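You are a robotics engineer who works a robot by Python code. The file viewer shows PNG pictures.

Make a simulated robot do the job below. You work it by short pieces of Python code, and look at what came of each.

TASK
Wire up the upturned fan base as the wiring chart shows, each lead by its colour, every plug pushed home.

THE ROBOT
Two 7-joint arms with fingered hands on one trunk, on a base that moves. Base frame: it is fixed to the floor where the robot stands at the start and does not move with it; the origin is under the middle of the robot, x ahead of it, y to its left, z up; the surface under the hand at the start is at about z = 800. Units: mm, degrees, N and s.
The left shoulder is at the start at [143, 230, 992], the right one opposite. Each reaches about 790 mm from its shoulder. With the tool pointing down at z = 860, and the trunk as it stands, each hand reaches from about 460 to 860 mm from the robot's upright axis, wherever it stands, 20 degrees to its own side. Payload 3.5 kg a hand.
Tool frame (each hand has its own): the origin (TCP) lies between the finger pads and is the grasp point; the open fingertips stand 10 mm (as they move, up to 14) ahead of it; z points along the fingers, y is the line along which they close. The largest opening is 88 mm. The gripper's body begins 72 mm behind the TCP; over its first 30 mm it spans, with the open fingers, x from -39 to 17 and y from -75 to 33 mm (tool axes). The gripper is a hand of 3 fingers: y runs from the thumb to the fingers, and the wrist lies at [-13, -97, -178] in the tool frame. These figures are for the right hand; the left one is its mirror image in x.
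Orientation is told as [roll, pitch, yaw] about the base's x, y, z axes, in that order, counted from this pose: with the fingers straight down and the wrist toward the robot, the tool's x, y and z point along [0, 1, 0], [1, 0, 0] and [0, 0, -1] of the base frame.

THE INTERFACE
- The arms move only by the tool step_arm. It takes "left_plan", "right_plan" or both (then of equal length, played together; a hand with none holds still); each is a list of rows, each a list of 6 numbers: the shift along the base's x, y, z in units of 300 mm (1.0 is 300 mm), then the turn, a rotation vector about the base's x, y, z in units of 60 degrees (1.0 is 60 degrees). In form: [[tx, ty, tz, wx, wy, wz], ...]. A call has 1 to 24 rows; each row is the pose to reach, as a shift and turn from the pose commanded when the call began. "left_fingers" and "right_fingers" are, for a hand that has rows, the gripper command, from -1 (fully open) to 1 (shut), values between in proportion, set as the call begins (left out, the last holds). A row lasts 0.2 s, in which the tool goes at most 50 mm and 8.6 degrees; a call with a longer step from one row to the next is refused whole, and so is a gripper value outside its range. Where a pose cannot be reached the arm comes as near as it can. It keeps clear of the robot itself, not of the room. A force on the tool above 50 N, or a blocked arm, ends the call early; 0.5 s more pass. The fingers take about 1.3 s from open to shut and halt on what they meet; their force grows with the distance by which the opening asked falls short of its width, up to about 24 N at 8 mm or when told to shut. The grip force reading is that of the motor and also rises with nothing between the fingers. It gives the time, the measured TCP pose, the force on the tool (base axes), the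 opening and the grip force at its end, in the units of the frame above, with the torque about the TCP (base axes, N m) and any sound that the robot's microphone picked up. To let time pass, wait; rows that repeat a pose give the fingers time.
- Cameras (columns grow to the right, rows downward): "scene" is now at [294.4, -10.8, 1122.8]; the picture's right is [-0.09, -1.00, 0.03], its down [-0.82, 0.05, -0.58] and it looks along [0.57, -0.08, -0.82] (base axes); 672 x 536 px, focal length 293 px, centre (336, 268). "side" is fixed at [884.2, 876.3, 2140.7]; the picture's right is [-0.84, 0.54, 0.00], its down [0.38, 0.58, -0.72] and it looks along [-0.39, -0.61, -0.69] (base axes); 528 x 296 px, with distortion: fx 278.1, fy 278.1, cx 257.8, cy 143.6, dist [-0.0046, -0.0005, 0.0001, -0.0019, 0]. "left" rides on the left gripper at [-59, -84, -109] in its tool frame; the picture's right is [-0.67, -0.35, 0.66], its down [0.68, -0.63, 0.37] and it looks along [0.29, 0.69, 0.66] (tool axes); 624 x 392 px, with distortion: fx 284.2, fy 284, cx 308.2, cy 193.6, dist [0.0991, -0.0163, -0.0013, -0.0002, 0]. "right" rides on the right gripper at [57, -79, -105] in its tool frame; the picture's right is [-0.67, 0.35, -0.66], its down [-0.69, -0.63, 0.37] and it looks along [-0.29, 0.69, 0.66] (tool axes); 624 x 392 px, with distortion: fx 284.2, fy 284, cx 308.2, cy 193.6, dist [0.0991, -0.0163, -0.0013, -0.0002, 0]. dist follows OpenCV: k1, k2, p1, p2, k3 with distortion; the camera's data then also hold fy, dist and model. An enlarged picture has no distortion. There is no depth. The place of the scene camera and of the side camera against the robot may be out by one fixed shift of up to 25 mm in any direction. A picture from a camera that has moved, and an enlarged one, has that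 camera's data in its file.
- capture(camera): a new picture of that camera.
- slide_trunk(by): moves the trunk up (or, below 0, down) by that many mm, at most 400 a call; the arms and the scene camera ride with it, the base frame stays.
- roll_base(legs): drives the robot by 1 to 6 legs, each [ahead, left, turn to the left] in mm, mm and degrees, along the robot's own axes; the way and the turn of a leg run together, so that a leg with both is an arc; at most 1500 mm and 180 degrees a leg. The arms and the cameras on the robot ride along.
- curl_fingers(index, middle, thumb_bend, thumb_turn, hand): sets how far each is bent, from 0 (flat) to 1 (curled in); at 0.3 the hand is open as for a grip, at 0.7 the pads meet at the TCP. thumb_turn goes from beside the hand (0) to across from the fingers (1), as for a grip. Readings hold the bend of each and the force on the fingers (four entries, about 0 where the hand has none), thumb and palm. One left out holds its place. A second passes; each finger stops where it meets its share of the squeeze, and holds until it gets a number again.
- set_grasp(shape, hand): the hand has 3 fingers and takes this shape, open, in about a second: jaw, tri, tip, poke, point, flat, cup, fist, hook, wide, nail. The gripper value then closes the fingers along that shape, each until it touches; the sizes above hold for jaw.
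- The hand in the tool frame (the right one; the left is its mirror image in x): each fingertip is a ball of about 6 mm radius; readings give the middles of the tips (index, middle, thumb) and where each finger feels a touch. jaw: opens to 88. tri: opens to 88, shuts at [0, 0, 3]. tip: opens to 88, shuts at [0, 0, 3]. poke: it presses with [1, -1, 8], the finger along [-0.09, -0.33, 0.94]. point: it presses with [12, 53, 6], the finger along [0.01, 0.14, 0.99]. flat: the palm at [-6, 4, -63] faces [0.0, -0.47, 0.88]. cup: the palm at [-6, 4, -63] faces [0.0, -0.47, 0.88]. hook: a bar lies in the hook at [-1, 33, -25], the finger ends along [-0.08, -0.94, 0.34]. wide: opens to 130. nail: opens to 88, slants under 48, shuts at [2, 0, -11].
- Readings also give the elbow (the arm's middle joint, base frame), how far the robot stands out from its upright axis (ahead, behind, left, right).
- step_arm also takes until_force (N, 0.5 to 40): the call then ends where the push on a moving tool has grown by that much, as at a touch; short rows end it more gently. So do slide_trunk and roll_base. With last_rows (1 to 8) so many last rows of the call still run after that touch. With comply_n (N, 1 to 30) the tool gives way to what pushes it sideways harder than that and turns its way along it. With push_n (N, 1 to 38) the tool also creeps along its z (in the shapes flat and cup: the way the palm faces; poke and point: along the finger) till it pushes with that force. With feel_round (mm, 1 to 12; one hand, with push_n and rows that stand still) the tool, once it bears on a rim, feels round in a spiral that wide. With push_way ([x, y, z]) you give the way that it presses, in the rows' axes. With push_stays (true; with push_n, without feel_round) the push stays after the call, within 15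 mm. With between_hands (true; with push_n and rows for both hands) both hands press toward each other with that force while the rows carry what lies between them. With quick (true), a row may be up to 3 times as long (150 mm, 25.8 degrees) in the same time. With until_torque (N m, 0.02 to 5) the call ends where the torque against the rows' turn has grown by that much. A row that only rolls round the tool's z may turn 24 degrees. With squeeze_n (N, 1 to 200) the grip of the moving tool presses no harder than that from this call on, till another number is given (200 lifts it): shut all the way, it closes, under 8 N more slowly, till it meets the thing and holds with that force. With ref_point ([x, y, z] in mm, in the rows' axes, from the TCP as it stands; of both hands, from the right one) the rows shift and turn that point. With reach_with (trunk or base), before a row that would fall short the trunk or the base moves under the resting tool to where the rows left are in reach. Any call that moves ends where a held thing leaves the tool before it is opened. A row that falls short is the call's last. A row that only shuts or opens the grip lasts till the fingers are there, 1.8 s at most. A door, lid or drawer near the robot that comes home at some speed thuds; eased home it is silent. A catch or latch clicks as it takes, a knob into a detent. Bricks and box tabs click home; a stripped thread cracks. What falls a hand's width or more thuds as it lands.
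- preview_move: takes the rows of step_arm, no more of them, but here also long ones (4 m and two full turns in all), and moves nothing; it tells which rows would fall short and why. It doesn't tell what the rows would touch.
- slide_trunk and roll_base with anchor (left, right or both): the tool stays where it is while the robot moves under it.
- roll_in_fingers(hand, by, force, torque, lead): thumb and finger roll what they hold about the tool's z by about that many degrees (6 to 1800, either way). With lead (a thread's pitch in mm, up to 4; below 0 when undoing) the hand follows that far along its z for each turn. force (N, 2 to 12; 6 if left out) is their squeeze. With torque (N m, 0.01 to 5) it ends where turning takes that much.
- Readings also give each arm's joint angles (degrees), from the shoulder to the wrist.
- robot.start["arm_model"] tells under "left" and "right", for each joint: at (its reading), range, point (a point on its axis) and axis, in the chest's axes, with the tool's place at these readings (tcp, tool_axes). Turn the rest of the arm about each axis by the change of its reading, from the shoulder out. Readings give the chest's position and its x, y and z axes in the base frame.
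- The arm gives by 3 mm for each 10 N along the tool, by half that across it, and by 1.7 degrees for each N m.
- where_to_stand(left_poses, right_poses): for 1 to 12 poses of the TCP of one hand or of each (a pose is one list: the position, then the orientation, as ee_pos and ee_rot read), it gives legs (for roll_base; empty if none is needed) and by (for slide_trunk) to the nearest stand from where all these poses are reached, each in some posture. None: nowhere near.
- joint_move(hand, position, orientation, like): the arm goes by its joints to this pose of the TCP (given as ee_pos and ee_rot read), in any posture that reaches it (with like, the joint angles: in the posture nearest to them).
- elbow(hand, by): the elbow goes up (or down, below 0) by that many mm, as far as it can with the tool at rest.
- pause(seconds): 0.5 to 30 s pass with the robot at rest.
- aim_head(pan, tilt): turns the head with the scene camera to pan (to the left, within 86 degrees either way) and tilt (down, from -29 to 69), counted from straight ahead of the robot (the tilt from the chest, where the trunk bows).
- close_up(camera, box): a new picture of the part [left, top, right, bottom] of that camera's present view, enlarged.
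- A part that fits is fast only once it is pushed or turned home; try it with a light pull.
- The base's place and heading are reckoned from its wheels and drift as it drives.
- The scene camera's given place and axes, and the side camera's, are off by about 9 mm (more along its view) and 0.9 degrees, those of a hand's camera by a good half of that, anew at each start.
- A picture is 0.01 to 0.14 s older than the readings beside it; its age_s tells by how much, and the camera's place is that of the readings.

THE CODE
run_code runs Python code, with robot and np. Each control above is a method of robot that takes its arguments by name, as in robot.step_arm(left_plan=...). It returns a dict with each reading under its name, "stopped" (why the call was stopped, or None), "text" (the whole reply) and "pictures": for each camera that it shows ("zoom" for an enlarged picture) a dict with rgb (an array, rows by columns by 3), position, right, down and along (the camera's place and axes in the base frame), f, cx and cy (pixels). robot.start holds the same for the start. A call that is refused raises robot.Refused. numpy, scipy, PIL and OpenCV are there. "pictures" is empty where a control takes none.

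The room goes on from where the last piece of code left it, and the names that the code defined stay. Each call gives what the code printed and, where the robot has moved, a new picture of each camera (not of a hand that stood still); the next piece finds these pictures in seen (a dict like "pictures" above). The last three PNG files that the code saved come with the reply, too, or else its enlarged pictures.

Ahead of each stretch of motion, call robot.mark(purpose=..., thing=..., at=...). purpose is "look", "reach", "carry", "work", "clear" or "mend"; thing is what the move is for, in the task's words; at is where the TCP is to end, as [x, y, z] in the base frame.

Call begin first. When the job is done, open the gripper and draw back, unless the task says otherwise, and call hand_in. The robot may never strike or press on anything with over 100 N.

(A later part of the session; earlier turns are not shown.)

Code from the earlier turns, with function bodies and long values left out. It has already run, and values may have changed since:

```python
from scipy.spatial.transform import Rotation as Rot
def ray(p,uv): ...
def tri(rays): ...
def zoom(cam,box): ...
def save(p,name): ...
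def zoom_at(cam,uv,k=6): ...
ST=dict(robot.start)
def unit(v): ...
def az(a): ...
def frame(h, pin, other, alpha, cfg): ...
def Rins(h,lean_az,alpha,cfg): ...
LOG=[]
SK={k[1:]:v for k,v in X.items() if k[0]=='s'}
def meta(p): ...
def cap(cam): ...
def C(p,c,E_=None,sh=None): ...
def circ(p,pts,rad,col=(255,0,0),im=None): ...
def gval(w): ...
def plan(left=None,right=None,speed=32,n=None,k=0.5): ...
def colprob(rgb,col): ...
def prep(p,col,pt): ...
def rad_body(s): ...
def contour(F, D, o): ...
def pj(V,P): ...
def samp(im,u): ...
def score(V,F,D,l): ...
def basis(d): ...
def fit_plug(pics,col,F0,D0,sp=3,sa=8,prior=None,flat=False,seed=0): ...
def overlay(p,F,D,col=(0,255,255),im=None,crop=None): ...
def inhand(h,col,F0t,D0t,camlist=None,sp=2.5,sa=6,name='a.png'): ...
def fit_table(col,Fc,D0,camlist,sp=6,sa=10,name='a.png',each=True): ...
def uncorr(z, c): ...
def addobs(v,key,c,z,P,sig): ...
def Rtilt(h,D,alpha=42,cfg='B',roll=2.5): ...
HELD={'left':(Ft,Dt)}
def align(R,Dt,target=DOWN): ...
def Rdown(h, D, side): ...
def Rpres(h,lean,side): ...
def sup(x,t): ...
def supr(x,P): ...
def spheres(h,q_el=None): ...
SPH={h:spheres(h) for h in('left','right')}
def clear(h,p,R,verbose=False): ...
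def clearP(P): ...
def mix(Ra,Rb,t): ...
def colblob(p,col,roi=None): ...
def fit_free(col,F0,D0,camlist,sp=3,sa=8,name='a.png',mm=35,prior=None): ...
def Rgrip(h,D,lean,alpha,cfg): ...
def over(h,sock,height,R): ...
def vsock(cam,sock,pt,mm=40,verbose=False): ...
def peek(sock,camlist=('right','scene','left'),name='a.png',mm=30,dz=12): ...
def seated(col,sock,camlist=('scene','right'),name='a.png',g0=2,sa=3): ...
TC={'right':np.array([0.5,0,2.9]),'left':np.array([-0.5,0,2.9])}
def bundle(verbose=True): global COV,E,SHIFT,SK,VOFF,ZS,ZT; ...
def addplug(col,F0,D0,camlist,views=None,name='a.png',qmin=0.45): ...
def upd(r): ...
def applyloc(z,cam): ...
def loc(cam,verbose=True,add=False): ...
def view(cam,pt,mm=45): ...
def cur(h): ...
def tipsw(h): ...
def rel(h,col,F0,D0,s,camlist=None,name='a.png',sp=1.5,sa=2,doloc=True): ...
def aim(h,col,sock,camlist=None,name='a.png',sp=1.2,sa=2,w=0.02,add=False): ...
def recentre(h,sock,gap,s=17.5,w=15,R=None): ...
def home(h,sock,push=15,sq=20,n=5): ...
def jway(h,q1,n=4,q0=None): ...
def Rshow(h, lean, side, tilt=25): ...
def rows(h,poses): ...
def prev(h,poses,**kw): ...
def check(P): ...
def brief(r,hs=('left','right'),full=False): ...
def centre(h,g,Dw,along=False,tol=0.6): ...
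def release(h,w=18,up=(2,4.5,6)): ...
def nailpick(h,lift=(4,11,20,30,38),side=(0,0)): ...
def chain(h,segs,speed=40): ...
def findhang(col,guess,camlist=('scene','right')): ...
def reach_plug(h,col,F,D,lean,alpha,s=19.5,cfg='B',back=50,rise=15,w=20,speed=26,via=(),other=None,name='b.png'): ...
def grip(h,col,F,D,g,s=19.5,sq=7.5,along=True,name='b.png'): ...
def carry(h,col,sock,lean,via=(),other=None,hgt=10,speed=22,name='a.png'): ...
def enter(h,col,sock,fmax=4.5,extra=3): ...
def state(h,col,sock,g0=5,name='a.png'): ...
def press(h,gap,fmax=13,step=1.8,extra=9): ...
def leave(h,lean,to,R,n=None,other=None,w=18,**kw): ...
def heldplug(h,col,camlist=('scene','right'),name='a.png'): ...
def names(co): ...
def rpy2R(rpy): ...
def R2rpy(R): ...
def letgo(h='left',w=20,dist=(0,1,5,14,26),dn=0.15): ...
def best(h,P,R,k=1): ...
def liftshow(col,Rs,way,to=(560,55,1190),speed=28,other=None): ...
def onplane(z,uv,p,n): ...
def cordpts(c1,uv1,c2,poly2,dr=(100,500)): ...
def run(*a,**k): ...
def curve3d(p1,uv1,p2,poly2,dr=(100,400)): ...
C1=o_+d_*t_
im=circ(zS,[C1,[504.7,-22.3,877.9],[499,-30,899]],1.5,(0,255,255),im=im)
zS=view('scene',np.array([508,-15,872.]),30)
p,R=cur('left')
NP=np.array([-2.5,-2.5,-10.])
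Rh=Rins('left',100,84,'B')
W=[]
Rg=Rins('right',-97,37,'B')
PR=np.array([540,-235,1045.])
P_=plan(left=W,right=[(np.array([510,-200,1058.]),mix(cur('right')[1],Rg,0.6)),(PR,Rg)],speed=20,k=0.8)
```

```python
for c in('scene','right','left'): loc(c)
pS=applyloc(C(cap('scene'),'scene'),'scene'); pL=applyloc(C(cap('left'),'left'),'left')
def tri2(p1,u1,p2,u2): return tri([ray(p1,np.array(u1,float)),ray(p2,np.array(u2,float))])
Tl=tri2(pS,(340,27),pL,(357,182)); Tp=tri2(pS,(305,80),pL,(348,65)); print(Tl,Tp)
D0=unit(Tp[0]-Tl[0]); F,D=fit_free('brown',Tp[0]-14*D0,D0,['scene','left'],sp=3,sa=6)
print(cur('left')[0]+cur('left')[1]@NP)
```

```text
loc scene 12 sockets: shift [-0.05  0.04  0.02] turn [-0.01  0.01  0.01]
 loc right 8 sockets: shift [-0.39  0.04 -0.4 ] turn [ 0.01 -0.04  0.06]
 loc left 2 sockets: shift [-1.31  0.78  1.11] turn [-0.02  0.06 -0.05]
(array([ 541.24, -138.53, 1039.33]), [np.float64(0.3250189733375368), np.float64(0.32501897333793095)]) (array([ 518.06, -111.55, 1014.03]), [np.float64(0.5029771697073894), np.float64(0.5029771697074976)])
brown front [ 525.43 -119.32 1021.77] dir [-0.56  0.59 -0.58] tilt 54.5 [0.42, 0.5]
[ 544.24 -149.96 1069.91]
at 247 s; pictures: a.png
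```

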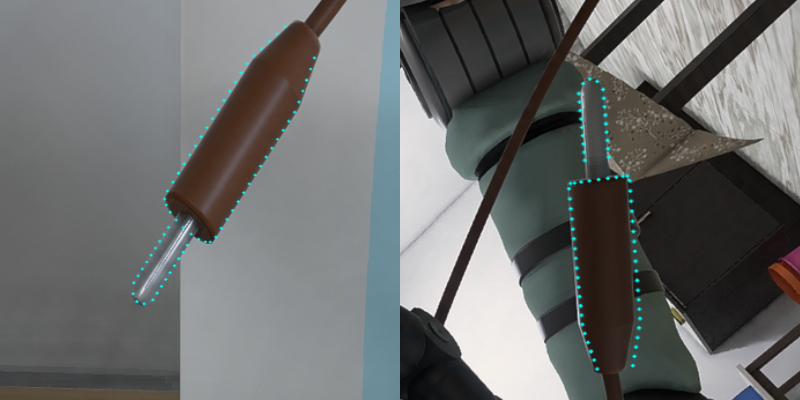

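```python
Rq=Rgrip('left',unit([0.38,0.24,-0.89]),100,72,'B'); pq=np.array([513.0,-16.3,867.9])
def tl(uv,x): return np.round(Rq.T@(onplane(zS,uv,pq+Rq[:,0]*x,Rq[:,0])-pq),1)
for nm,uv,x in(('thumb tip',(280,240),-2.4),('thumb IP cap',(260,132),4.5),('thumb MCP',(80,78),-3),('mid tip',(58,235),7.5),('mid DIP cap',(168,215),14.5),('mid PIP cap',(245,340),16),('mid MCP',(-35,400),10),('idx tip',(288,285),-3),('idx DIP cap',(297,345),3),('idx PIP cap',(213,427),2)):
    print(nm,tl(uv,x))
print(zS['f']/np.linalg.norm(pq-zS['position']),'px/mm')
print(LOG[-1] if 'LOG' in globals() and len(LOG) else '')
```

```text
thumb tip [ -2.4  -5.5 -11.4]
thumb IP cap [  4.5 -23.7 -14. ]
thumb MCP [ -3.  -35.7 -41. ]
mid tip [  7.5  -1.8 -49.8]
mid DIP cap [ 14.5  -3.  -34. ]
mid PIP cap [ 16.   20.  -25.1]
mid MCP [ 10.   27.1 -66.5]
idx tip [ -3.    3.1 -11. ]
idx DIP cap [  3.   16.7 -12.9]
idx PIP cap [  2.   31.  -28.8]
4.956046963473103 px/mm
{'stopped': None, 'text': "time_s: 247.4\nleft_ee_pos: [544.9, -161.3, 1070.1]\nleft_ee_rot: [83.9, 0.4, -170.1]\nleft_force: [0.2, 0.0, -0.1]\nleft_ft_torque: [0.0, 0.02, -0.02]\nleft_grip_width: 0.0\nleft_grip_force: 5.6\nleft_shape: nail\nleft_bend: [0.77, 1.0, 0.54, 1.0]\nleft_finger forces: [0.0, 0.0, 0.0, 0.1, 0.0, 0.0]\nleft_fingertips: [[-5.3, 0.7, -10.1], [7.8, -1.7, -49.3], [-2.4, -6.9, -12.0]]\nleft_joint angles: [96.9, 40.8, -33.3, 80.5, -59.4, 85.4, 16.1]\nleft_elbow: [434.5, 207.2, 956.9]\nright_ee_pos: [540.6, -236.9, 1043.2]\nright_ee_rot: [-37.0, -0.1, 172.9]\nright_force: [-0.6, -0.5, 0.3]\nright_ft_torque: [0.04, 0.0, 0.0]\nright_grip_width: 21.6\nright_grip_force: 0.1\nright_shape: tip\nright_bend: [0.61, 0.93, 0.6, 1.0]\nright_finger forces: [0.1, 0.1, 0.0, 0.1, 0.0, 0.1]\nright_fingertips: [[0.5, 16.0, 2.4], [-7.1, -2.5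, -40.3], [0.2, -17.0, 1.1]]\nright_joint angles: [119.2, 59.6, -61.5, 68.0, -83.2, 141.4, -0.2]\nright_elbow: [401.2, -483.4, 1075.3]\nleft joints allow a turn about the tool's z of: [170.0, -200.0]\nright joints allow a turn about the tool's z of: [120.0, -230.0]\ntrunk travel left (down, up): [-75.0, 379.0]\nrobot x, y, heading: [-0.3, -112.4, 0.2]\nstands out: [682.0, 243.0, 395.0, 440.0]\nchest position: [86.0, -111.7, 977.8]\nchest axes: [[0.9277, 0.0003, -0.3733], [-0.0002, 1.0, 0.0003], [0.3733, -0.0002, 0.9277]]\nhead pan, tilt: [-5.3, 33.0]", 'time_s': 247.4, 'left_ee_pos': [544.9, -161.3, 1070.1], 'left_ee_rot': [83.9, 0.4, -170.1], 'left_force': [0.2, 0.0, -0.1], 'left_ft_torque': [0.0, 0.02, -0.02], 'left_grip_width': 0.0, 'left_grip_force': 5.6, 'left_shape': 'nail', 'left_bend': [0.77, 1.0, 0.54, 1.0], 'left_finger forces': [0.0, 0.0, 0.0, 0.1, 0.0, 0.0], 'left_fingertips': [[-5.3, 0.7, -10.1], [7.8, -1.7, -49.3], [-2.4, -6.9, -12.0]], 'left_joint angles': [96.9, 40.8, -33.3, 80.5, -59.4, 85.4, 16.1], 'left_elbow': [434.5, 207.2, 956.9], 'right_ee_pos': [540.6, -236.9, 1043.2], 'right_ee_rot': [-37.0, -0.1, 172.9], 'right_force': [-0.6, -0.5, 0.3], 'right_ft_torque': [0.04, 0.0, 0.0], 'right_grip_width': 21.6, 'right_grip_force': 0.1, 'right_shape': 'tip', 'right_bend': [0.61, 0.93, 0.6, 1.0], 'right_finger forces': [0.1, 0.1, 0.0, 0.1, 0.0, 0.1], 'right_fingertips': [[0.5, 16.0, 2.4], [-7.1, -2.5, -40.3], [0.2, -17.0, 1.1]], 'right_joint angles': [119.2, 59.6, -61.5, 68.0, -83.2, 141.4, -0.2], 'right_elbow': [401.2, -483.4, 1075.3], "left joints allow a turn about the tool's z of": [170.0, -200.0], "right joints allow a turn about the tool's z of": [120.0, -230.0], 'trunk travel left (down, up)': [-75.0, 379.0], 'robot x, y, heading': [-0.3, -112.4, 0.2],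 'stands out': [682.0, 243.0, 395.0, 440.0], 'chest position': [86.0, -111.7, 977.8], 'chest axes': [[0.9277, 0.0003, -0.3733], [-0.0002, 1.0, 0.0003], [0.3733, -0.0002, 0.9277]], 'head pan, tilt': [-5.3, 33.0]}
at 247 s; pictures: none, as the robot has not moved
```

```python
def links(h,shape,w=0):
    if shape=='nail':
        fs=[[(-2.4,-6-w/2,-11.4),(-2.5,-24-w/2*0.8,-14),(-3,-36-w/6,-41),(-8,-35,-62)],[(-3,3.5+w/2,-11),(-3.5,17+w/2*0.9,-13),(-5,31+w/4,-29),(-8,28,-69)],[(7.5,-2,-49.5),(8,-3,-34),(9,20,-25),(10,27,-67)]]
    else:
        fs=[[(0,-6-w/2,2),(-1.5,-20-w/2*0.8,-9),(-3,-34-w/6,-39),(-8,-35,-62)],[(-0.5,5.5+w/2,3.5),(-1.5,16.5+w/2*0.9,-6.5),(-4,29+w/4,-26.5),(-8,28,-69)],[(7,-2.5,-43),(8,-2,-28),(9,21,-24),(10,27,-67)]]
    P=[];rad=[]
    for f_ in fs:
        f_=np.array(f_,float); rr=[6.3,7.3,7.8,11]
        for i in range(3):
            n=int(np.ceil(np.linalg.norm(f_[i+1]-f_[i])/5))
            for t in np.arange(n+(i==2))/n: P.append(f_[i]+(f_[i+1]-f_[i])*t); rad.append(rr[i]+(rr[i+1]-rr[i])*t)
    P=np.array(P); 
    if h=='right': P[:,0]*=-1
    Pb,rb,nb=SPH[h]; k=[i for i,n in enumerate(nb) if n in('wrist','palm','cam')]
    return np.vstack([P,Pb[k]]),np.r_[rad,rb[k]]
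from scipy.spatial.distance import cdist
def handgap(pl,Rl,pr,Rr,wl=4,wr=17):
    A,ra=links('left','nail',wl); B,rb=links('right','tip',wr)
    return float((cdist(pl+A@Rl.T,pr+B@Rr.T)-ra[:,None]-rb[None]).min())
pl,Rl=cur('left'); Ftl,Dtl=Rl.T@(F-pl),Rl.T@D; print(Ftl,Dtl)
A_,ra_=links('left','nail',0); B_,rb_=links('right','tip',17)
res=[]
for roll in(-30,0,20,40,60,80):
  for pitch in(-25,0,20):
    for yaw in(-15,0,20):
      Rn=Rot.from_rotvec([0,0,np.radians(yaw)]).as_matrix()@Rot.from_rotvec(np.radians(pitch)*unit(np.cross(Rl[:,2],[0,0,1]))).as_matrix()@Rl@Rot.from_rotvec([0,0,np.radians(roll)]).as_matrix()
      pn=pl+Rl@NP-Rn@NP; Fn=pn+Rn@Ftl; Dn=Rn@Dtl; a_,b_=basis(Dn)
      for al in(22,32,42):
        for ph in np.radians(np.arange(0,360,15)):
            Rr=frame('right',Dn,a_*np.cos(ph)+b_*np.sin(ph),al,'B'); pr=Fn-19.5*Dn-Rr@TC['right']
            gp=float((cdist(pn+A_@Rn.T,pr+B_@Rr.T)-ra_[:,None]-rb_[None]).min())
            if gp>5: res.append((gp,roll,pitch,yaw,al,pn,Rn,pr,Rr))
print(len(res)); qr=np.array(ST['right_joint angles']); cache={}; out=[]
for gp,roll,pitch,yaw,al,pn,Rn,pr,Rr in res:
    wr_=pr+Rr@np.array([-13,-97,-178.])
    if wr_[0]>600 or wr_[1]>-200 or wr_[2]<980: continue
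    k=(roll,pitch,yaw)
    if k not in cache: cache[k]=best('left',pn,Rn)
    if not cache[k] or cache[k][0][1]<15: continue
    b=best('right',pr,Rr)
    if b and b[0][1]>20: out.append((round(gp,1),roll,pitch,yaw,al,b[0],np.round(Rr[:,2],2),np.round(Rn@Dtl,2),cache[k][0],pn,Rn,pr,Rr))
out.sort(key=lambda o:-(min(o[0],14)-0.03*(abs(o[1])+abs(o[2])+abs(o[3]))))
for o in out[:14]: print(*o[:9])
```

```text
[-53.83  11.08 -38.12] [-0.65  0.45 -0.62]
691
17.0 80 0 0 42 ([136, 45, -75, 60, -108, 133, -105], 31) [-0.26  0.72 -0.65] [ 0.44  0.76 -0.48] ([103, 45, -33, 96, -106, 99, -28], 48)
17.7 80 0 -15 42 ([134, 50, -74, 66, -100, 125, -80], 36) [-0.06  0.8  -0.59] [ 0.62  0.62 -0.48] ([111, 49, -47, 85, -85, 96, -50], 59)
19.0 80 0 -15 42 ([130, 52, -72, 67, -87, 119, -69], 40) [-0.04  0.9  -0.44] [ 0.62  0.62 -0.48] ([111, 49, -47, 85, -85, 96, -50], 59)
13.2 80 0 0 32 ([133, 51, -74, 68, -93, 120, -79], 37) [-0.1   0.84 -0.53] [ 0.44  0.76 -0.48] ([103, 45, -33, 96, -106, 99, -28], 48)
13.5 80 0 -15 32 ([122, 52, -55, 76, -105, 121, -55], 43) [ 0.13  0.87 -0.48] [ 0.62  0.62 -0.48] ([111, 49, -47, 85, -85, 96, -50], 59)
14.7 80 -25 -15 42 ([118, 57, -53, 83, -99, 106, -71], 52) [-0.03  0.94 -0.35] [ 0.63  0.76 -0.16] ([133, 44, -68, 71, -92, 118, -62], 37)
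17.9 80 -25 -15 42 ([113, 57, -51, 80, -88, 102, -65], 57) [-0.05  0.98 -0.18] [ 0.63  0.76 -0.16] ([133, 44, -68, 71, -92, 118, -62], 37)
19.1 80 -25 -15 42 ([107, 58, -48, 80, -77, 97, -59], 63) [-0.03  1.   -0.01] [ 0.63  0.76 -0.16] ([133, 44, -68, 71, -92, 118, -62], 37)
13.3 80 -25 0 32 ([112, 55, -51, 76, -82, 104, -68], 58) [-0.13  0.99 -0.1 ] [ 0.41  0.9  -0.16] ([125, 43, -53, 79, -108, 121, -41], 43)
13.5 80 -25 -15 32 ([107, 61, -48, 88, -80, 88, -43], 56) [ 0.14  0.99 -0.05] [ 0.63  0.76 -0.16] ([133, 44, -68, 71, -92, 118, -62], 37)
12.6 80 0 -15 32 ([126, 50, -57, 77, -116, 128, -67], 36) [ 0.11  0.8  -0.59] [ 0.62  0.62 -0.48] ([111, 49, -47, 85, -85, 96, -50], 59)
12.1 80 0 0 32 ([136, 51, -76, 73, -101, 118, -85], 34) [-0.09  0.76 -0.64] [ 0.44  0.76 -0.48] ([103, 45, -33, 96, -106, 99, -28], 48)
12.3 80 -25 0 32 ([115, 56, -52, 80, -90, 103, -73], 55) [-0.13  0.96 -0.23] [ 0.41  0.9  -0.16] ([125, 43, -53, 79, -108, 121, -41], 43)
12.7 80 -25 -15 32 ([112, 61, -50, 89, -90, 93, -49], 55) [ 0.13  0.97 -0.18] [ 0.63  0.76 -0.16] ([133, 44, -68, 71, -92, 118, -62], 37)
at 247 s; pictures: none, as the robot has not moved
```

```python
for roll in(-30,0,20,40,60):
    oo=sorted([o for o in out if o[1]==roll],key=lambda o:-o[0])
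    for o in oo[:4]: print(*o[:9])
for al in(22,32):
    for o in sorted([o for o in out if o[4]==al],key=lambda o:-o[0])[:3]: print(*o[:9])
```

```text
11.0 60 0 -15 32 ([142, 46, -91, 60, -90, 129, -88], 28) [-0.14  0.74 -0.65] [ 0.4   0.65 -0.64] ([111, 45, -46, 76, -81, 106, -45], 58)
7.9 60 -25 -15 22 ([111, 56, -51, 80, -81, 102, -45], 59) [ 0.08  0.98 -0.16] [ 0.42  0.86 -0.29] ([131, 40, -66, 61, -92, 130, -56], 34)
7.6 60 0 -15 22 ([133, 50, -74, 68, -95, 126, -61], 37) [ 0.05  0.8  -0.6 ] [ 0.4   0.65 -0.64] ([111, 45, -46, 76, -81, 106, -45], 58)
7.4 60 0 0 22 ([134, 45, -75, 62, -104, 135, -88], 29) [-0.16  0.76 -0.63] [ 0.22  0.74 -0.64] ([102, 43, -32, 89, -96, 101, -21], 55)
8.1 80 0 -15 22 ([123, 54, -56, 83, -107, 116, -41], 47) [ 0.29  0.82 -0.5 ] [ 0.62  0.62 -0.48] ([111, 49, -47, 85, -85, 96, -50], 59)
8.1 80 -25 -15 22 ([108, 63, -48, 95, -85, 83, -27], 49) [ 0.31  0.95 -0.08] [ 0.63  0.76 -0.16] ([133, 44, -68, 71, -92, 118, -62], 37)
8.0 80 0 20 22 ([132, 48, -74, 64, -90, 123, -86], 38) [-0.23  0.86 -0.47] [ 0.15  0.86 -0.48] ([129, 61, -69, 106, -89, 64, 7], 38)
13.5 80 0 -15 32 ([122, 52, -55, 76, -105, 121, -55], 43) [ 0.13  0.87 -0.48] [ 0.62  0.62 -0.48] ([111, 49, -47, 85, -85, 96, -50], 59)
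13.5 80 -25 -15 32 ([107, 61, -48, 88, -80, 88, -43], 56) [ 0.14  0.99 -0.05] [ 0.63  0.76 -0.16] ([133, 44, -68, 71, -92, 118, -62], 37)
13.3 80 -25 0 32 ([112, 55, -51, 76, -82, 104, -68], 58) [-0.13  0.99 -0.1 ] [ 0.41  0.9  -0.16] ([125, 43, -53, 79, -108, 121, -41], 43)
at 247 s; pictures: none, as the robot has not moved
```

```python
roll,pitch,yaw=78,-10,-15
Rn=Rot.from_rotvec([0,0,np.radians(yaw)]).as_matrix()@Rot.from_rotvec(np.radians(pitch)*unit(np.cross(Rl[:,2],[0,0,1]))).as_matrix()@Rl@Rot.from_rotvec([0,0,np.radians(roll)]).as_matrix()
pin_=np.array([520,-125,1050.]); pn=pin_-Rn@NP; Fn=pn+Rn@Ftl; Dn=Rn@Dtl; print(Fn,Dn,np.linalg.norm(pin_-SK['IN']-[0,0,30]))
def bestroll(Fn,Dn,pn,Rn,al,s=19.5,wl=0,show=True):
    a_,b_=basis(Dn); oo=[]
    for ph in np.radians(np.arange(0,360,8)):
        Rr=frame('right',Dn,a_*np.cos(ph)+b_*np.sin(ph),al,'B'); pr=Fn-s*Dn-Rr@TC['right']; wr_=pr+Rr@np.array([-13,-97,-178.])
        if wr_[0]>620 or wr_[1]>-150 or wr_[2]<980: continue
        gp=handgap(pn,Rn,pr,Rr,wl); b=best('right',pr,Rr)
        if b and gp>2: oo.append((round(gp,1),b[0],pr,Rr)); show and print(round(gp,1),b[0],np.round(Rr[:,2],2))
    return oo
oo=bestroll(Fn,Dn,pn,Rn,32); print(best('left',pn,Rn))
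```

```text
[ 570.34  -95.8  1035.05] [ 0.61  0.7  -0.38] 146.041939617713
2.0 ([126, 52, -60, 93, -120, 117, -65], 44) [ 0.13  0.75 -0.65]
7.0 ([125, 52, -59, 91, -114, 115, -60], 45) [ 0.11  0.8  -0.6 ]
11.5 ([123, 53, -58, 90, -109, 112, -56], 47) [ 0.1   0.84 -0.54]
12.3 ([121, 54, -57, 89, -103, 109, -52], 49) [ 0.09  0.88 -0.47]
13.0 ([119, 55, -56, 88, -97, 106, -47], 51) [ 0.1   0.91 -0.41]
13.4 ([116, 56, -55, 88, -92, 102, -42], 54) [ 0.11  0.93 -0.34]
12.9 ([114, 57, -53, 88, -86, 98, -37], 56) [ 0.13  0.95 -0.27]
10.2 ([111, 58, -52, 89, -80, 93, -32], 55) [ 0.16  0.97 -0.2 ]
7.3 ([108, 59, -51, 90, -75, 88, -27], 54) [ 0.19  0.97 -0.14]
4.2 ([117, 65, -69, 92, -52, 74, -28], 52) [ 0.23  0.97 -0.08]
[([112, 52, -47, 91, -91, 106, -48], 53)]
at 247 s; pictures: none, as the robot has not moved
```

```python
pin_=np.array([495,-125,1068.]); pn=pin_-Rn@NP; Fn=pn+Rn@Ftl; Dn=Rn@Dtl
oo=bestroll(Fn,Dn,pn,Rn,32,show=False); gp,b,pr,Rr=min(oo,key=lambda o:abs(o[3][2,2]+0.42)); print(gp,b,pr,best('left',pn,Rn))
Ppre=pr-Rr[:,2]*45
P_=plan(left=[(pn,Rn)],right=[(Ppre+[0,-25,0],mix(cur('right')[1],Rr,0.7)),(Ppre,Rr)],speed=26,k=0.8)
print(check(P_),clearP(P_),min(handgap(*a,*b,0,21) for a,b in zip(P_['left'],P_['right'])))
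robot.mark(purpose='mend',thing='brown lead',at=[float(v) for v in pr])
r=run(P_,rf=gval(18))
for c in('scene','right','left'): loc(c)
pl,Rl=cur('left'); F,D=fit_free('brown',pl+Rl@Ftl,Rl@Dtl,['scene','left','right'],sp=4,sa=8)
```

```text
13.0 ([122, 57, -56, 92, -95, 106, -43], 48) [ 532.45 -112.19 1061.12] [([115, 54, -47, 95, -87, 104, -44], 49)]
every row is in reach {'left': (96.3, 'rim', 'cam'), 'right': (126.3, 'plugs', 'finger')} 21.357944904647496
t=251.6 L: pos [491.9, -133.6, 1061.6] F [0.5, -0.6, 0.0] T [0.0, 0.03, 0.0] w 0.0 gf 5.6 tips [-5.3, 0.7, -10.1] [-2.4, -6.9, -12.0] ff [0.0, 0.1, 0.0, 0.1] q [115, 53, -46, 95, -88, 105, -42]
 R: pos [526.1, -151.4, 1082.7] F [0.1, -0.9, 0.1] T [-0.01, 0.0, -0.02] w 15.9 gf 0.2 tips [-0.1, 15.4, 3.6] [-0.3, -16.0, 2.6] ff [0.0, 0.0, 0.0, 0.1] q [122, 62, -52, 93, -95, 113, -47]
 loc scene 10 sockets: shift [-0.12  0.05 -0.05] turn [0.   0.   0.01]
 loc right 9 sockets: shift [0.7  0.27 0.27] turn [-0.02 -0.   -0.12]
 loc left 11 sockets: shift [-0.27 -0.32  0.98] turn [-0.03  0.12 -0.08]
brown front [ 543.79  -92.15 1067.17] dir [0.69 0.72 0.08] tilt 94.7 [0.18, 0.08]
at 252 s; pictures: scene, right, left, side, a.png
```

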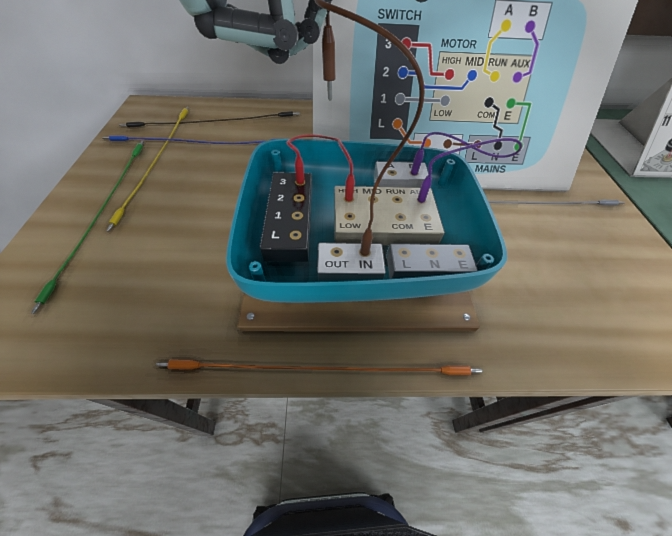

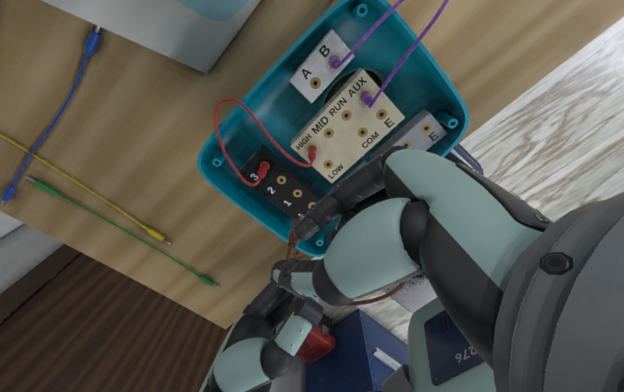

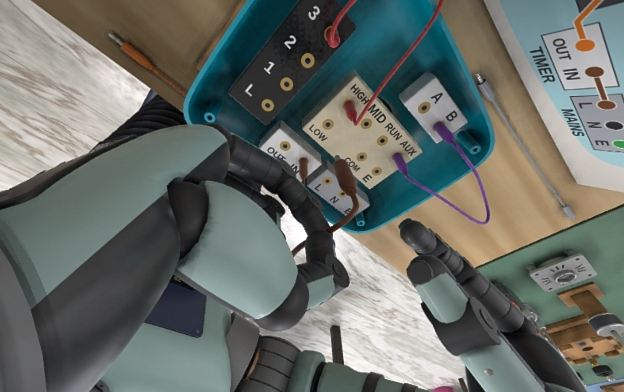

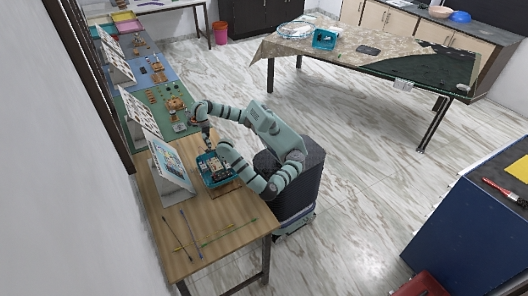

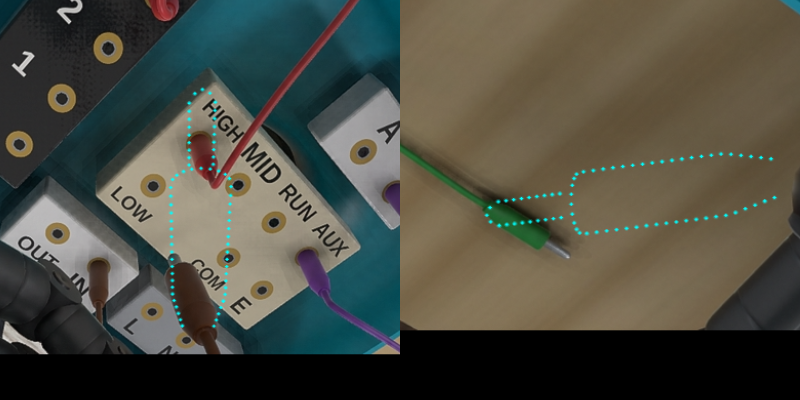

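```python
pS=applyloc(C(cap('scene'),'scene'),'scene'); pL=applyloc(C(cap('left'),'left'),'left')
Tl=tri2(pS,(327,25),pL,(352,194)); Tp=tri2(pS,(330,100),pL,(337,158)); print(Tl,Tp)
D0=unit(Tp[0]-Tl[0]); F,D=fit_free('brown',Tp[0]-14*D0,D0,['scene','left','right'],sp=3,sa=6)
print('pinch',pl+Rl@NP)
save(zoom('scene',[240,0,460,175]),'b.png')
for al in(25,33,42): print(al); oo=bestroll(F,D,pl,Rl,al)
```

```text
(array([ 514.82, -127.84, 1048.34]), [np.float64(0.4467473021632518), np.float64(0.4467473021633984)]) (array([ 508.5 , -130.07, 1005.02]), [np.float64(0.352915716415901), np.float64(0.3529157164158285)])
brown front [ 510.65 -129.11 1018.12] dir [-0.13 -0.06 -0.99] tilt 8.2 [0.6, 0.39, 0.4]
pinch [ 495.09 -125.08 1067.38]
25
33
42
at 252 s; pictures: a.png, b.png
```

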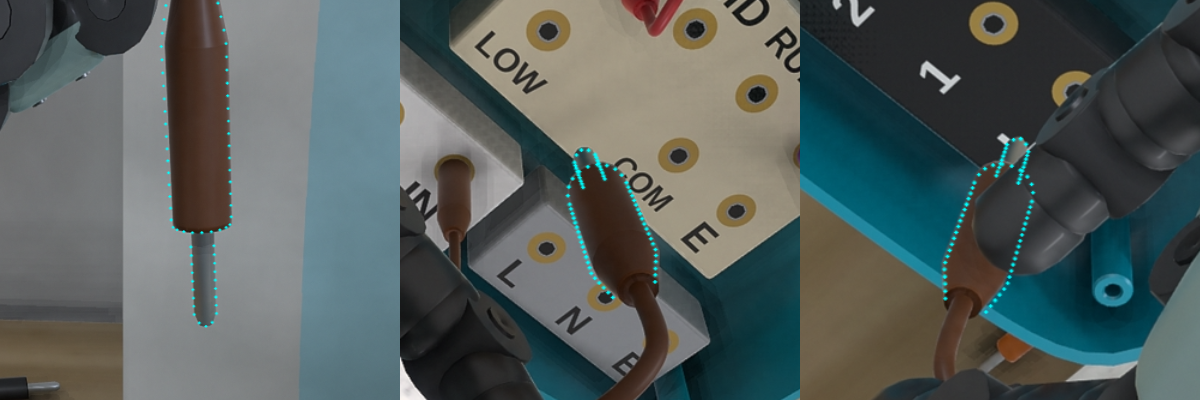

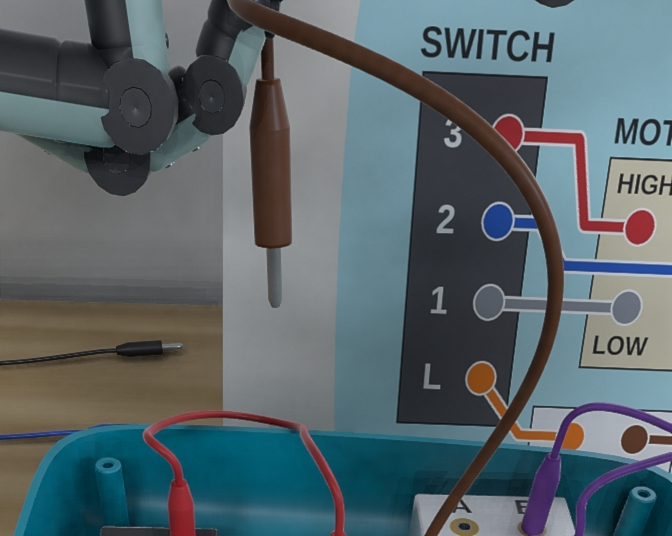

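```python
pin0=pl+Rl@NP; res=[]; cache={}
for yaw in(0,-20,-40,-60):
  Ry=Rot.from_rotvec([0,0,np.radians(yaw)]).as_matrix()
  for th in(0,-25,25,50,75):
    Rn=Ry@Rl@Rot.from_rotvec([np.radians(th),0,0]).as_matrix(); pn=pin0-Rn@NP; Fn=pin0+Ry@(F-pin0); Dn=Ry@D
    bl=best('left',pn,Rn); row_=[]
    for al in(33,42):
        gs=[]
        for lean in(-60,-75,-90,-105,-120,-135):
            Rr=Rgrip('right',Dn,lean,al,'B'); pr=Fn-18.5*Dn-Rr@TC['right']; gs.append(round(handgap(pn,Rn,pr,Rr,0,16)))
        row_.append(gs)
    print(yaw,th,np.round(Rn[:,2],2),bl,row_)
for al in(33,42):
    print([ (lean,best('right',F-19*D,Rgrip('right',D,lean,al,'B'))) for lean in(-60,-75,-90)])
```

```text
0 0 [-0.09 -0.96 -0.27] [([114, 54, -47, 94, -87, 104, -44], 50)] [[5, 0, -5, -9, -12, -12], [9, 5, -1, -5, -9, -11]]
0 -25 [-0.16 -0.75 -0.65] [([136, 47, -70, 79, -95, 129, -64], 34)] [[0, -5, -10, -11, -11, -9], [6, 1, -3, -7, -10, -12]]
0 25 [-0.   -0.99  0.15] [([111, 69, -59, 108, -54, 60, -41], 36)] [[2, -2, -7, -11, -12, -10], [2, -1, -6, -10, -12, -9]]
0 50 [ 0.08 -0.83  0.54] [([97, 71, -57, 118, -24, 29, -59], 26)] [[-4, -9, -12, -9, -12, -11], [-3, -8, -12, -10, -10, -10]]
0 75 [ 0.15 -0.52  0.84] [([92, 67, -65, 123, 56, 28, -147], 21)] [[-10, -13, -9, -10, -13, -14], [-9, -14, -9, -11, -11, -11]]
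-20 0 [-0.41 -0.87 -0.27] [([125, 53, -65, 81, -75, 112, -76], 45)] [[11, 7, 2, -3, -8, -12], [13, 10, 6, 1, -4, -8]]
-20 -25 [-0.4  -0.65 -0.65] [([145, 45, -86, 72, -87, 131, -94], 25)] [[-1, 2, -4, -8, -10, -12], [12, 8, 3, -2, -5, -9]]
-20 25 [-0.34 -0.93  0.15] [([111, 60, -59, 92, -52, 86, -71], 52)] [[7, 4, 0, -5, -9, -13], [7, 3, 0, -4, -9, -12]]
-20 50 [-0.21 -0.81  0.54] [([98, 62, -57, 101, -26, 62, -79], 43)] [[1, -2, -7, -12, -10, -11], [1, -2, -6, -11, -11, -10]]
-20 75 [-0.04 -0.54  0.84] [([90, 61, -61, 108, 11, 51, -109], 36)] [[-2, -7, -13, -11, -10, -12], [-2, -7, -13, -11, -9, -11]]
-40 0 [-0.68 -0.68 -0.27] [([135, 46, -81, 66, -74, 130, -113], 34)] [[-11, 9, 8, 4, -2, -7], [10, 14, 11, 8, 3, -2]]
-40 -25 [-0.6  -0.47 -0.65] [([144, 40, -85, 64, -101, 146, -126], 18)] [[0, -2, 1, -2, -7, -10], [16, 14, 9, 5, 0, -4]]
-40 25 [-0.64 -0.75  0.15] [([114, 48, -60, 73, -62, 117, -98], 47)] [[11, 8, 5, 1, -3, -8], [11, 8, 4, 1, -3, -7]]
-40 50 [-0.47 -0.69  0.54] [([102, 51, -58, 82, -36, 97, -94], 62)] [[6, 2, -1, -5, -11, -12], [6, 2, -1, -5, -10, -12]]
-40 75 [-0.22 -0.5   0.84] [([92, 52, -60, 92, -9, 80, -103], 52)] [[3, -1, -6, -12, -13, -10], [3, -1, -5, -11, -12, -8]]
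-60 0 [-0.87 -0.4  -0.27] [] [[-31, -17, 2, 10, 5, 0], [-11, 4, 15, 12, 9, 5]]
-60 -25 [-0.72 -0.24 -0.65] [] [[10, 2, -2, 0, 0, -5], [13, 16, 15, 11, 6, 1]]
-60 25 [-0.86 -0.49  0.15] [([131, 37, -91, 51, -72, 158, -153], 6)] [[-7, 11, 9, 6, 2, -2], [-1, 12, 9, 6, 2, -1]]
-60 50 [-0.68 -0.49  0.54] [([114, 40, -74, 61, -48, 136, -125], 28)] [[11, 7, 3, 0, -4, -9], [10, 7, 3, 0, -3, -8]]
-60 75 [-0.38 -0.39  0.84] [([89, 35, -45, 74, -36, 111, -97], 53)] [[8, 4, 1, -4, -10, -13], [8, 4, 1, -3, -9, -14]]
[(-60, []), (-75, []), (-90, [([143, 42, -106, 58, -53, 138, -10], 26)])]
[(-60, []), (-75, []), (-90, [([133, 48, -89, 64, -53, 128, -1], 36)])]
at 252 s; pictures: none, as the robot has not moved
```

```python
for lean in(-105,-120,-135):
    Ri=Rins('right',lean,39,'B'); P_=SK['L']+[0,0,17]; print('L',lean,clear('right',P_,Ri),best('right',P_,Ri))
Ry=Rot.from_rotvec([0,0,np.radians(-40)]).as_matrix(); pin1=pin0+[0,5,-5]; Rn=Ry@Rl; pn=pin1-Rn@NP; Fn=pin1+Ry@(F-pin0); Dn=Ry@D
Rr=Rgrip('right',Dn,-97,39,'B'); pr=Fn-18.5*Dn-Rr@TC['right']; print(Fn,handgap(pn,Rn,pr,Rr,0,16),best('left',pn,Rn),best('right',pr,Rr))
Ppre=pr+az(-97)*45+[0,0,14]; p0,Ra=cur('right')
P_=plan(left=[(pn,Rn)],right=[(p0+[2,-28,-8],mix(Ra,Rr,0.25)),(Ppre,Rr)],speed=22,k=0.8)
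print(check(P_),clearP(P_),[round(handgap(*a,*b,0,18)) for a,b in zip(P_['left'],P_['right'])])
```

```text
L -105 (24.8, 'plugs', 'thumb') [([103, 75, -66, 113, -56, 86, 32], 31)]
L -120 (34.4, 'blocks', 'thumb') [([100, 81, -62, 121, -56, 70, 51], 23)]
L -135 (34.4, 'blocks', 'thumb') [([98, 85, -60, 129, -62, 56, 74], 15)]
[ 504.42 -133.17 1013.12] 9.214746213113536 [([134, 47, -81, 68, -74, 130, -113], 34)] [([122, 53, -71, 74, -56, 116, 18], 48)]
every row is in reach {'left': (98.3, 'plugs', 'finger'), 'right': (124.0, 'plugs', 'thumb')} [22, 24, 26, 30, 34, 39, 43, 45, 45, 46, 46, 47, 48, 48, 47, 47, 47, 47, 47, 47, 47, 47]
at 252 s; pictures: scene, side
```

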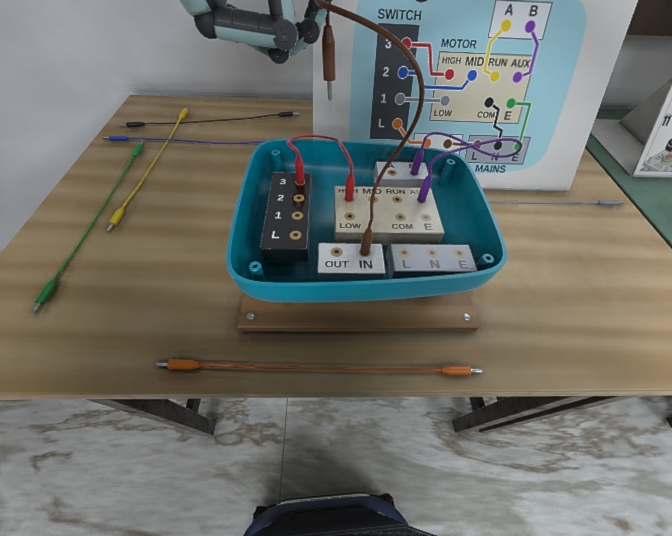

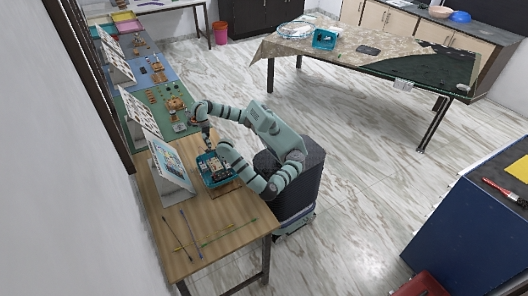

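```python
robot.mark(purpose='mend',thing='brown lead',at=[float(v) for v in pr])
r=run(P_)
for c in('scene','right','left'): loc(c,False)
pl,Rl=cur('left'); F,D=fit_free('brown',Fn,Dn,['scene','left','right'],sp=4,sa=8)
for lean in(-90,-97,-105):
    Rr=Rgrip('right',D,lean,39,'B'); pr=F-18.5*D-Rr@TC['right']; print(lean,handgap(pl,Rl,pr,Rr,0,16))
```

```text
t=257.2 L: pos [486.5, -123.3, 1058.1] F [-0.1, -0.2, -0.2] T [0.0, -0.02, -0.02] w 0.0 gf 6.1 tips [-5.3, 0.7, -10.1] [-2.4, -6.9, -12.0] ff [0.0, 0.1, 0.0, 0.0] q [126, 45, -64, 70, -89, 136, -108]
 R: pos [502.2, -180.5, 1047.0] F [0.0, 0.0, -0.2] T [0.0, 0.0, 0.04] w 15.9 gf 0.0 tips [-0.1, 15.4, 3.6] [-0.3, -16.0, 2.6] ff [0.0, 0.0, 0.0, 0.0] q [113, 56, -53, 77, -69, 126, 22]
brown front [ 508.5  -130.76 1013.45] dir [-0.06  0.12 -0.99] tilt 7.7 [0.55, 0.54, 0.57]
-90 11.346492468921728
-97 9.768838963790294
-105 8.019165478163288
at 257 s; pictures: scene, right, left, side, a.png
```

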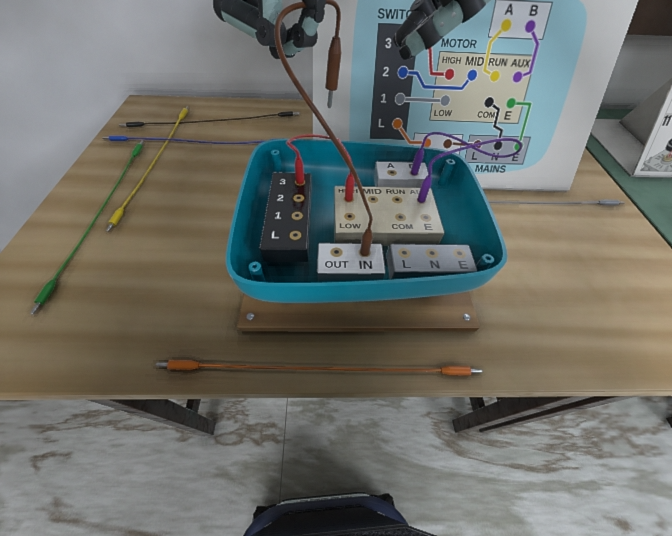

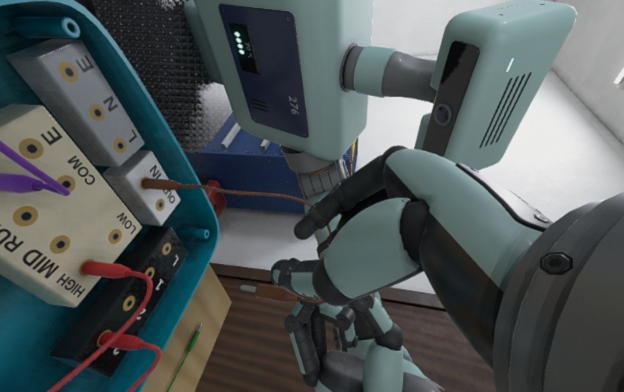

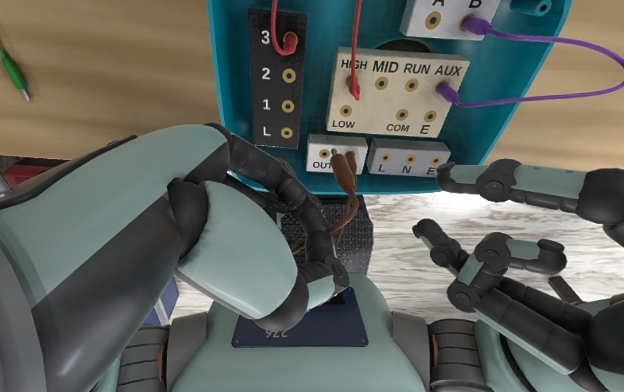

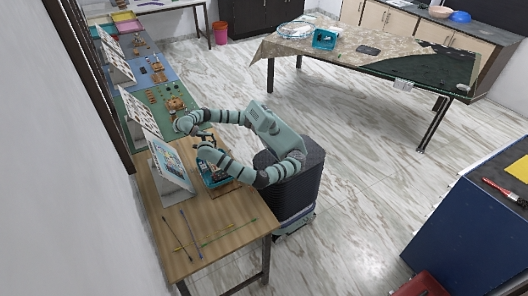

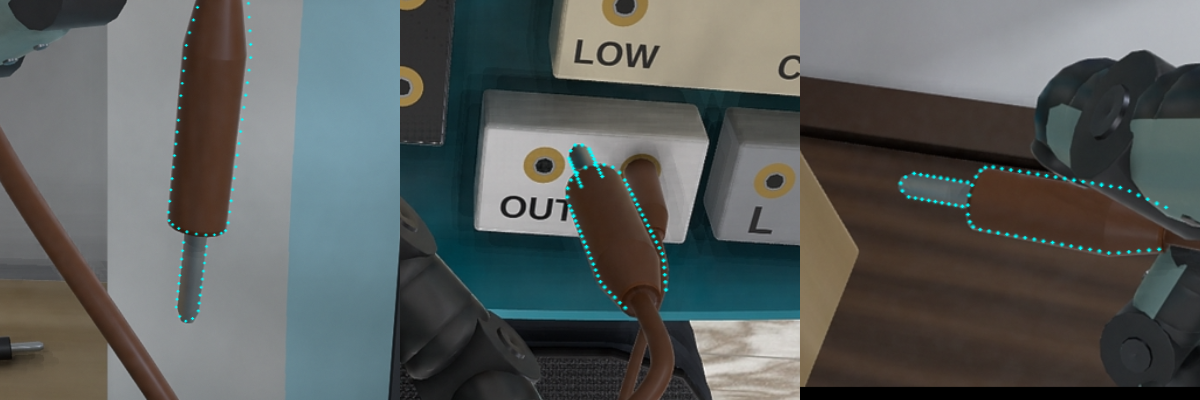

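```python
F,D,g=reach_plug('right','brown',F,D,-96,37,s=19,back=22,rise=4,w=16,speed=16)
print(handgap(*cur('left'),*cur('right'),0,16))
```

```text
t=258.3 R: pos [510.1, -134.9, 1034.8] F [-0.4, 0.0, -0.1] T [0.0, 0.01, -0.01] w 14.7 gf 0.1 tips [-0.2, 14.3, 4.2] [-0.6, -15.3, 3.0] ff [0.0, 0.0, 0.1, 0.0] q [113, 50, -52, 77, -69, 117, 24]
 loc right 7 sockets: shift [ 0.41 -0.11  0.85] turn [-0.01  0.04 -0.02]
 loc scene 11 sockets: shift [-0.02  0.05 -0.04] turn [-0.   -0.    0.01]
grip point in tool [0.46 1.18 4.44] dir [0.61 0.01 0.79] q [0.72, 0.48] world front [ 508.1  -130.16 1013.38] dir [-0.07  0.1  -0.99]
9.487095443504131
at 258 s; pictures: scene, right, side, b.png
```

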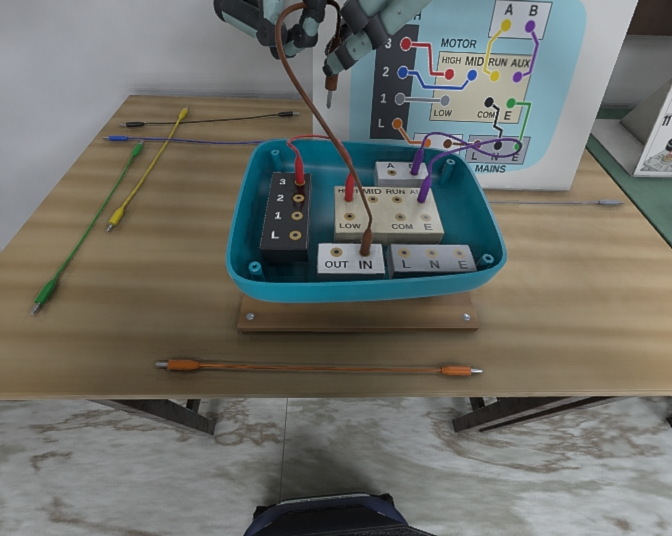

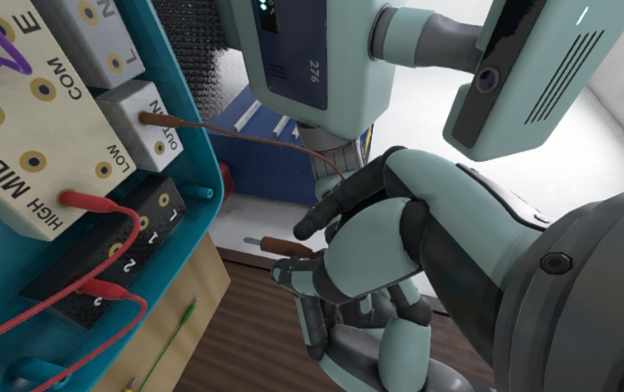

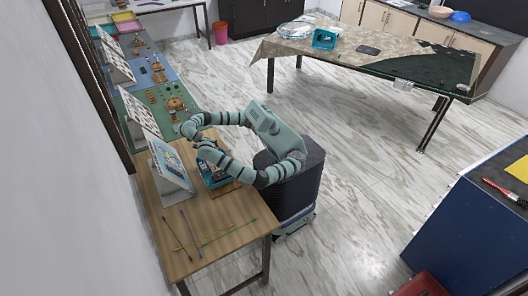

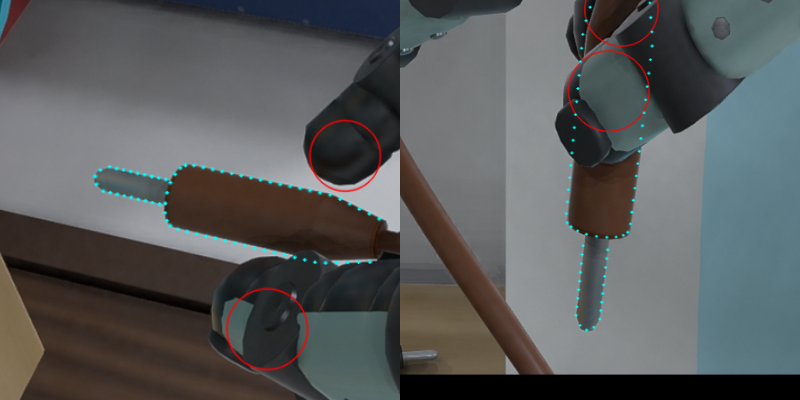

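```python
F,D,g=grip('right','brown',F,D,g,s=19,along=False)
```

```text
t=260.1 R: pos [508.2, -133.7, 1034.7] F [-0.6, -0.6, -0.1] T [0.01, -0.01, -0.01] w 4.9 gf 3.6 tips [1.8, 8.5, 3.7] [-0.8, -8.0, 2.0] ff [5.6, 0.0, 5.8, 0.1] q [113, 50, -52, 77, -69, 117, 24]
  >> right_mean force: [-0.11, 0.04, -0.15] | right_touch: [[3.3, 4.1, 2.9], -, [1.4, -4.9, 2.2]]
 loc right 7 sockets: shift [-0.17  0.31 -0.26] turn [ 0.    0.03 -0.05]
 loc scene 11 sockets: shift [-0.08  0.06  0.03] turn [-0.01  0.01  0.01]
grip point in tool [1.93 0.98 1.3 ] dir [ 0.62 -0.05  0.78] q [0.69, 0.46] world front [ 506.77 -132.04 1013.37] dir [-0.01  0.09 -1.  ]
axis at z=2.9: [3.19 0.87 2.9 ] s = 17.0
at 260 s; pictures: scene, right, side, b.png
```

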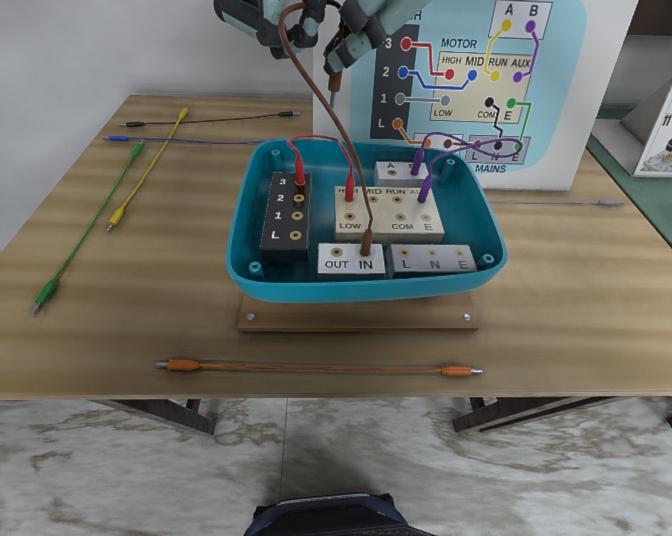

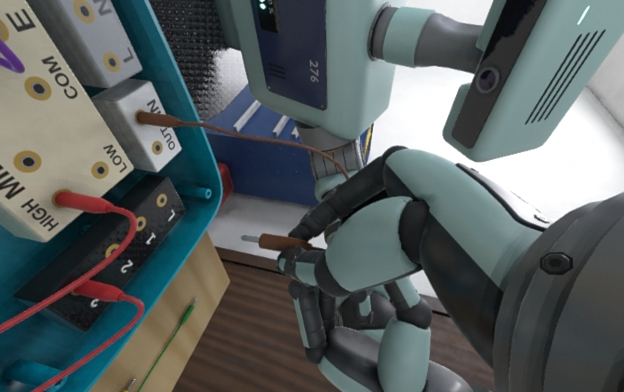

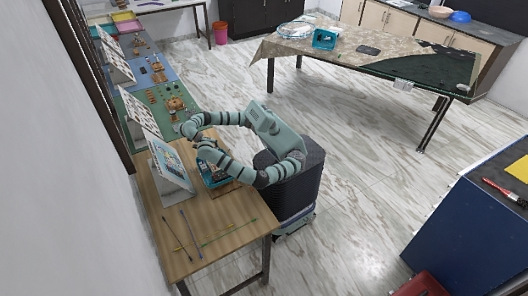

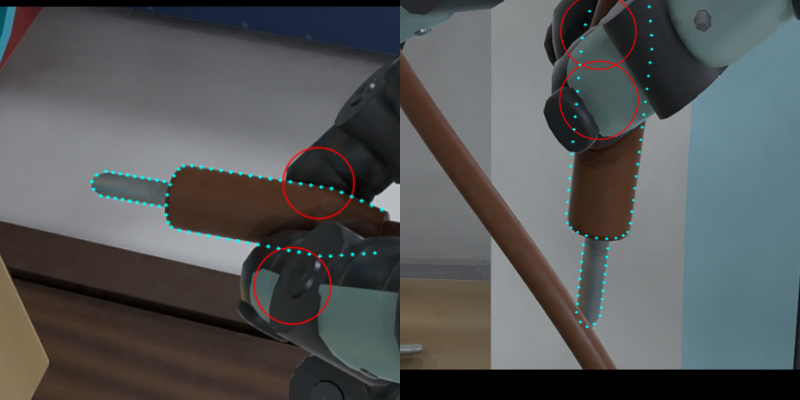

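```python
r=upd(robot.pause(seconds=0.6)); brief(r,['right'])
F,D,g=rel('right','brown',F,D,19,name='b.png',sp=1.5,sa=5); p,R=cur('right'); HELD['right']=(R.T@(F-p),R.T@D); Ft,Dt=HELD['right']; print(Ft+Dt*(2.9-Ft[2])/Dt[2],(Ft[2]-2.9)/Dt[2])
```

```text
t=260.7 R: pos [508.2, -133.7, 1034.7] F [-0.1, -0.9, -0.5] T [-0.05, -0.01, 0.0] w 2.1 gf 3.2 tips [0.4, 7.6, 3.4] [-0.4, -9.1, 3.4] ff [3.4, 0.1, 3.7, 0.0] q [113, 50, -52, 77, -69, 117, 24]
  >> right_mean force: [0.21, -0.38, -0.17] | right_touch: [[1.3, 4.3, 2.4], -, [0.7, -3.8, 1.4]]
 loc right 7 sockets: shift [-0.19  0.33 -0.27] turn [ 0.01  0.03 -0.05]
 loc scene 11 sockets: shift [-0.08  0.06  0.03] turn [-0.01  0.01  0.01]
grip point in tool [1.52 1.04 2.21] dir [ 0.61 -0.02  0.79] q [0.7, 0.49] world front [ 506.12 -130.74 1013.04] dir [-0.04  0.11 -0.99]
[2.05 1.03 2.9 ] 18.128693785882362
at 261 s; pictures: scene, side, b.png
```

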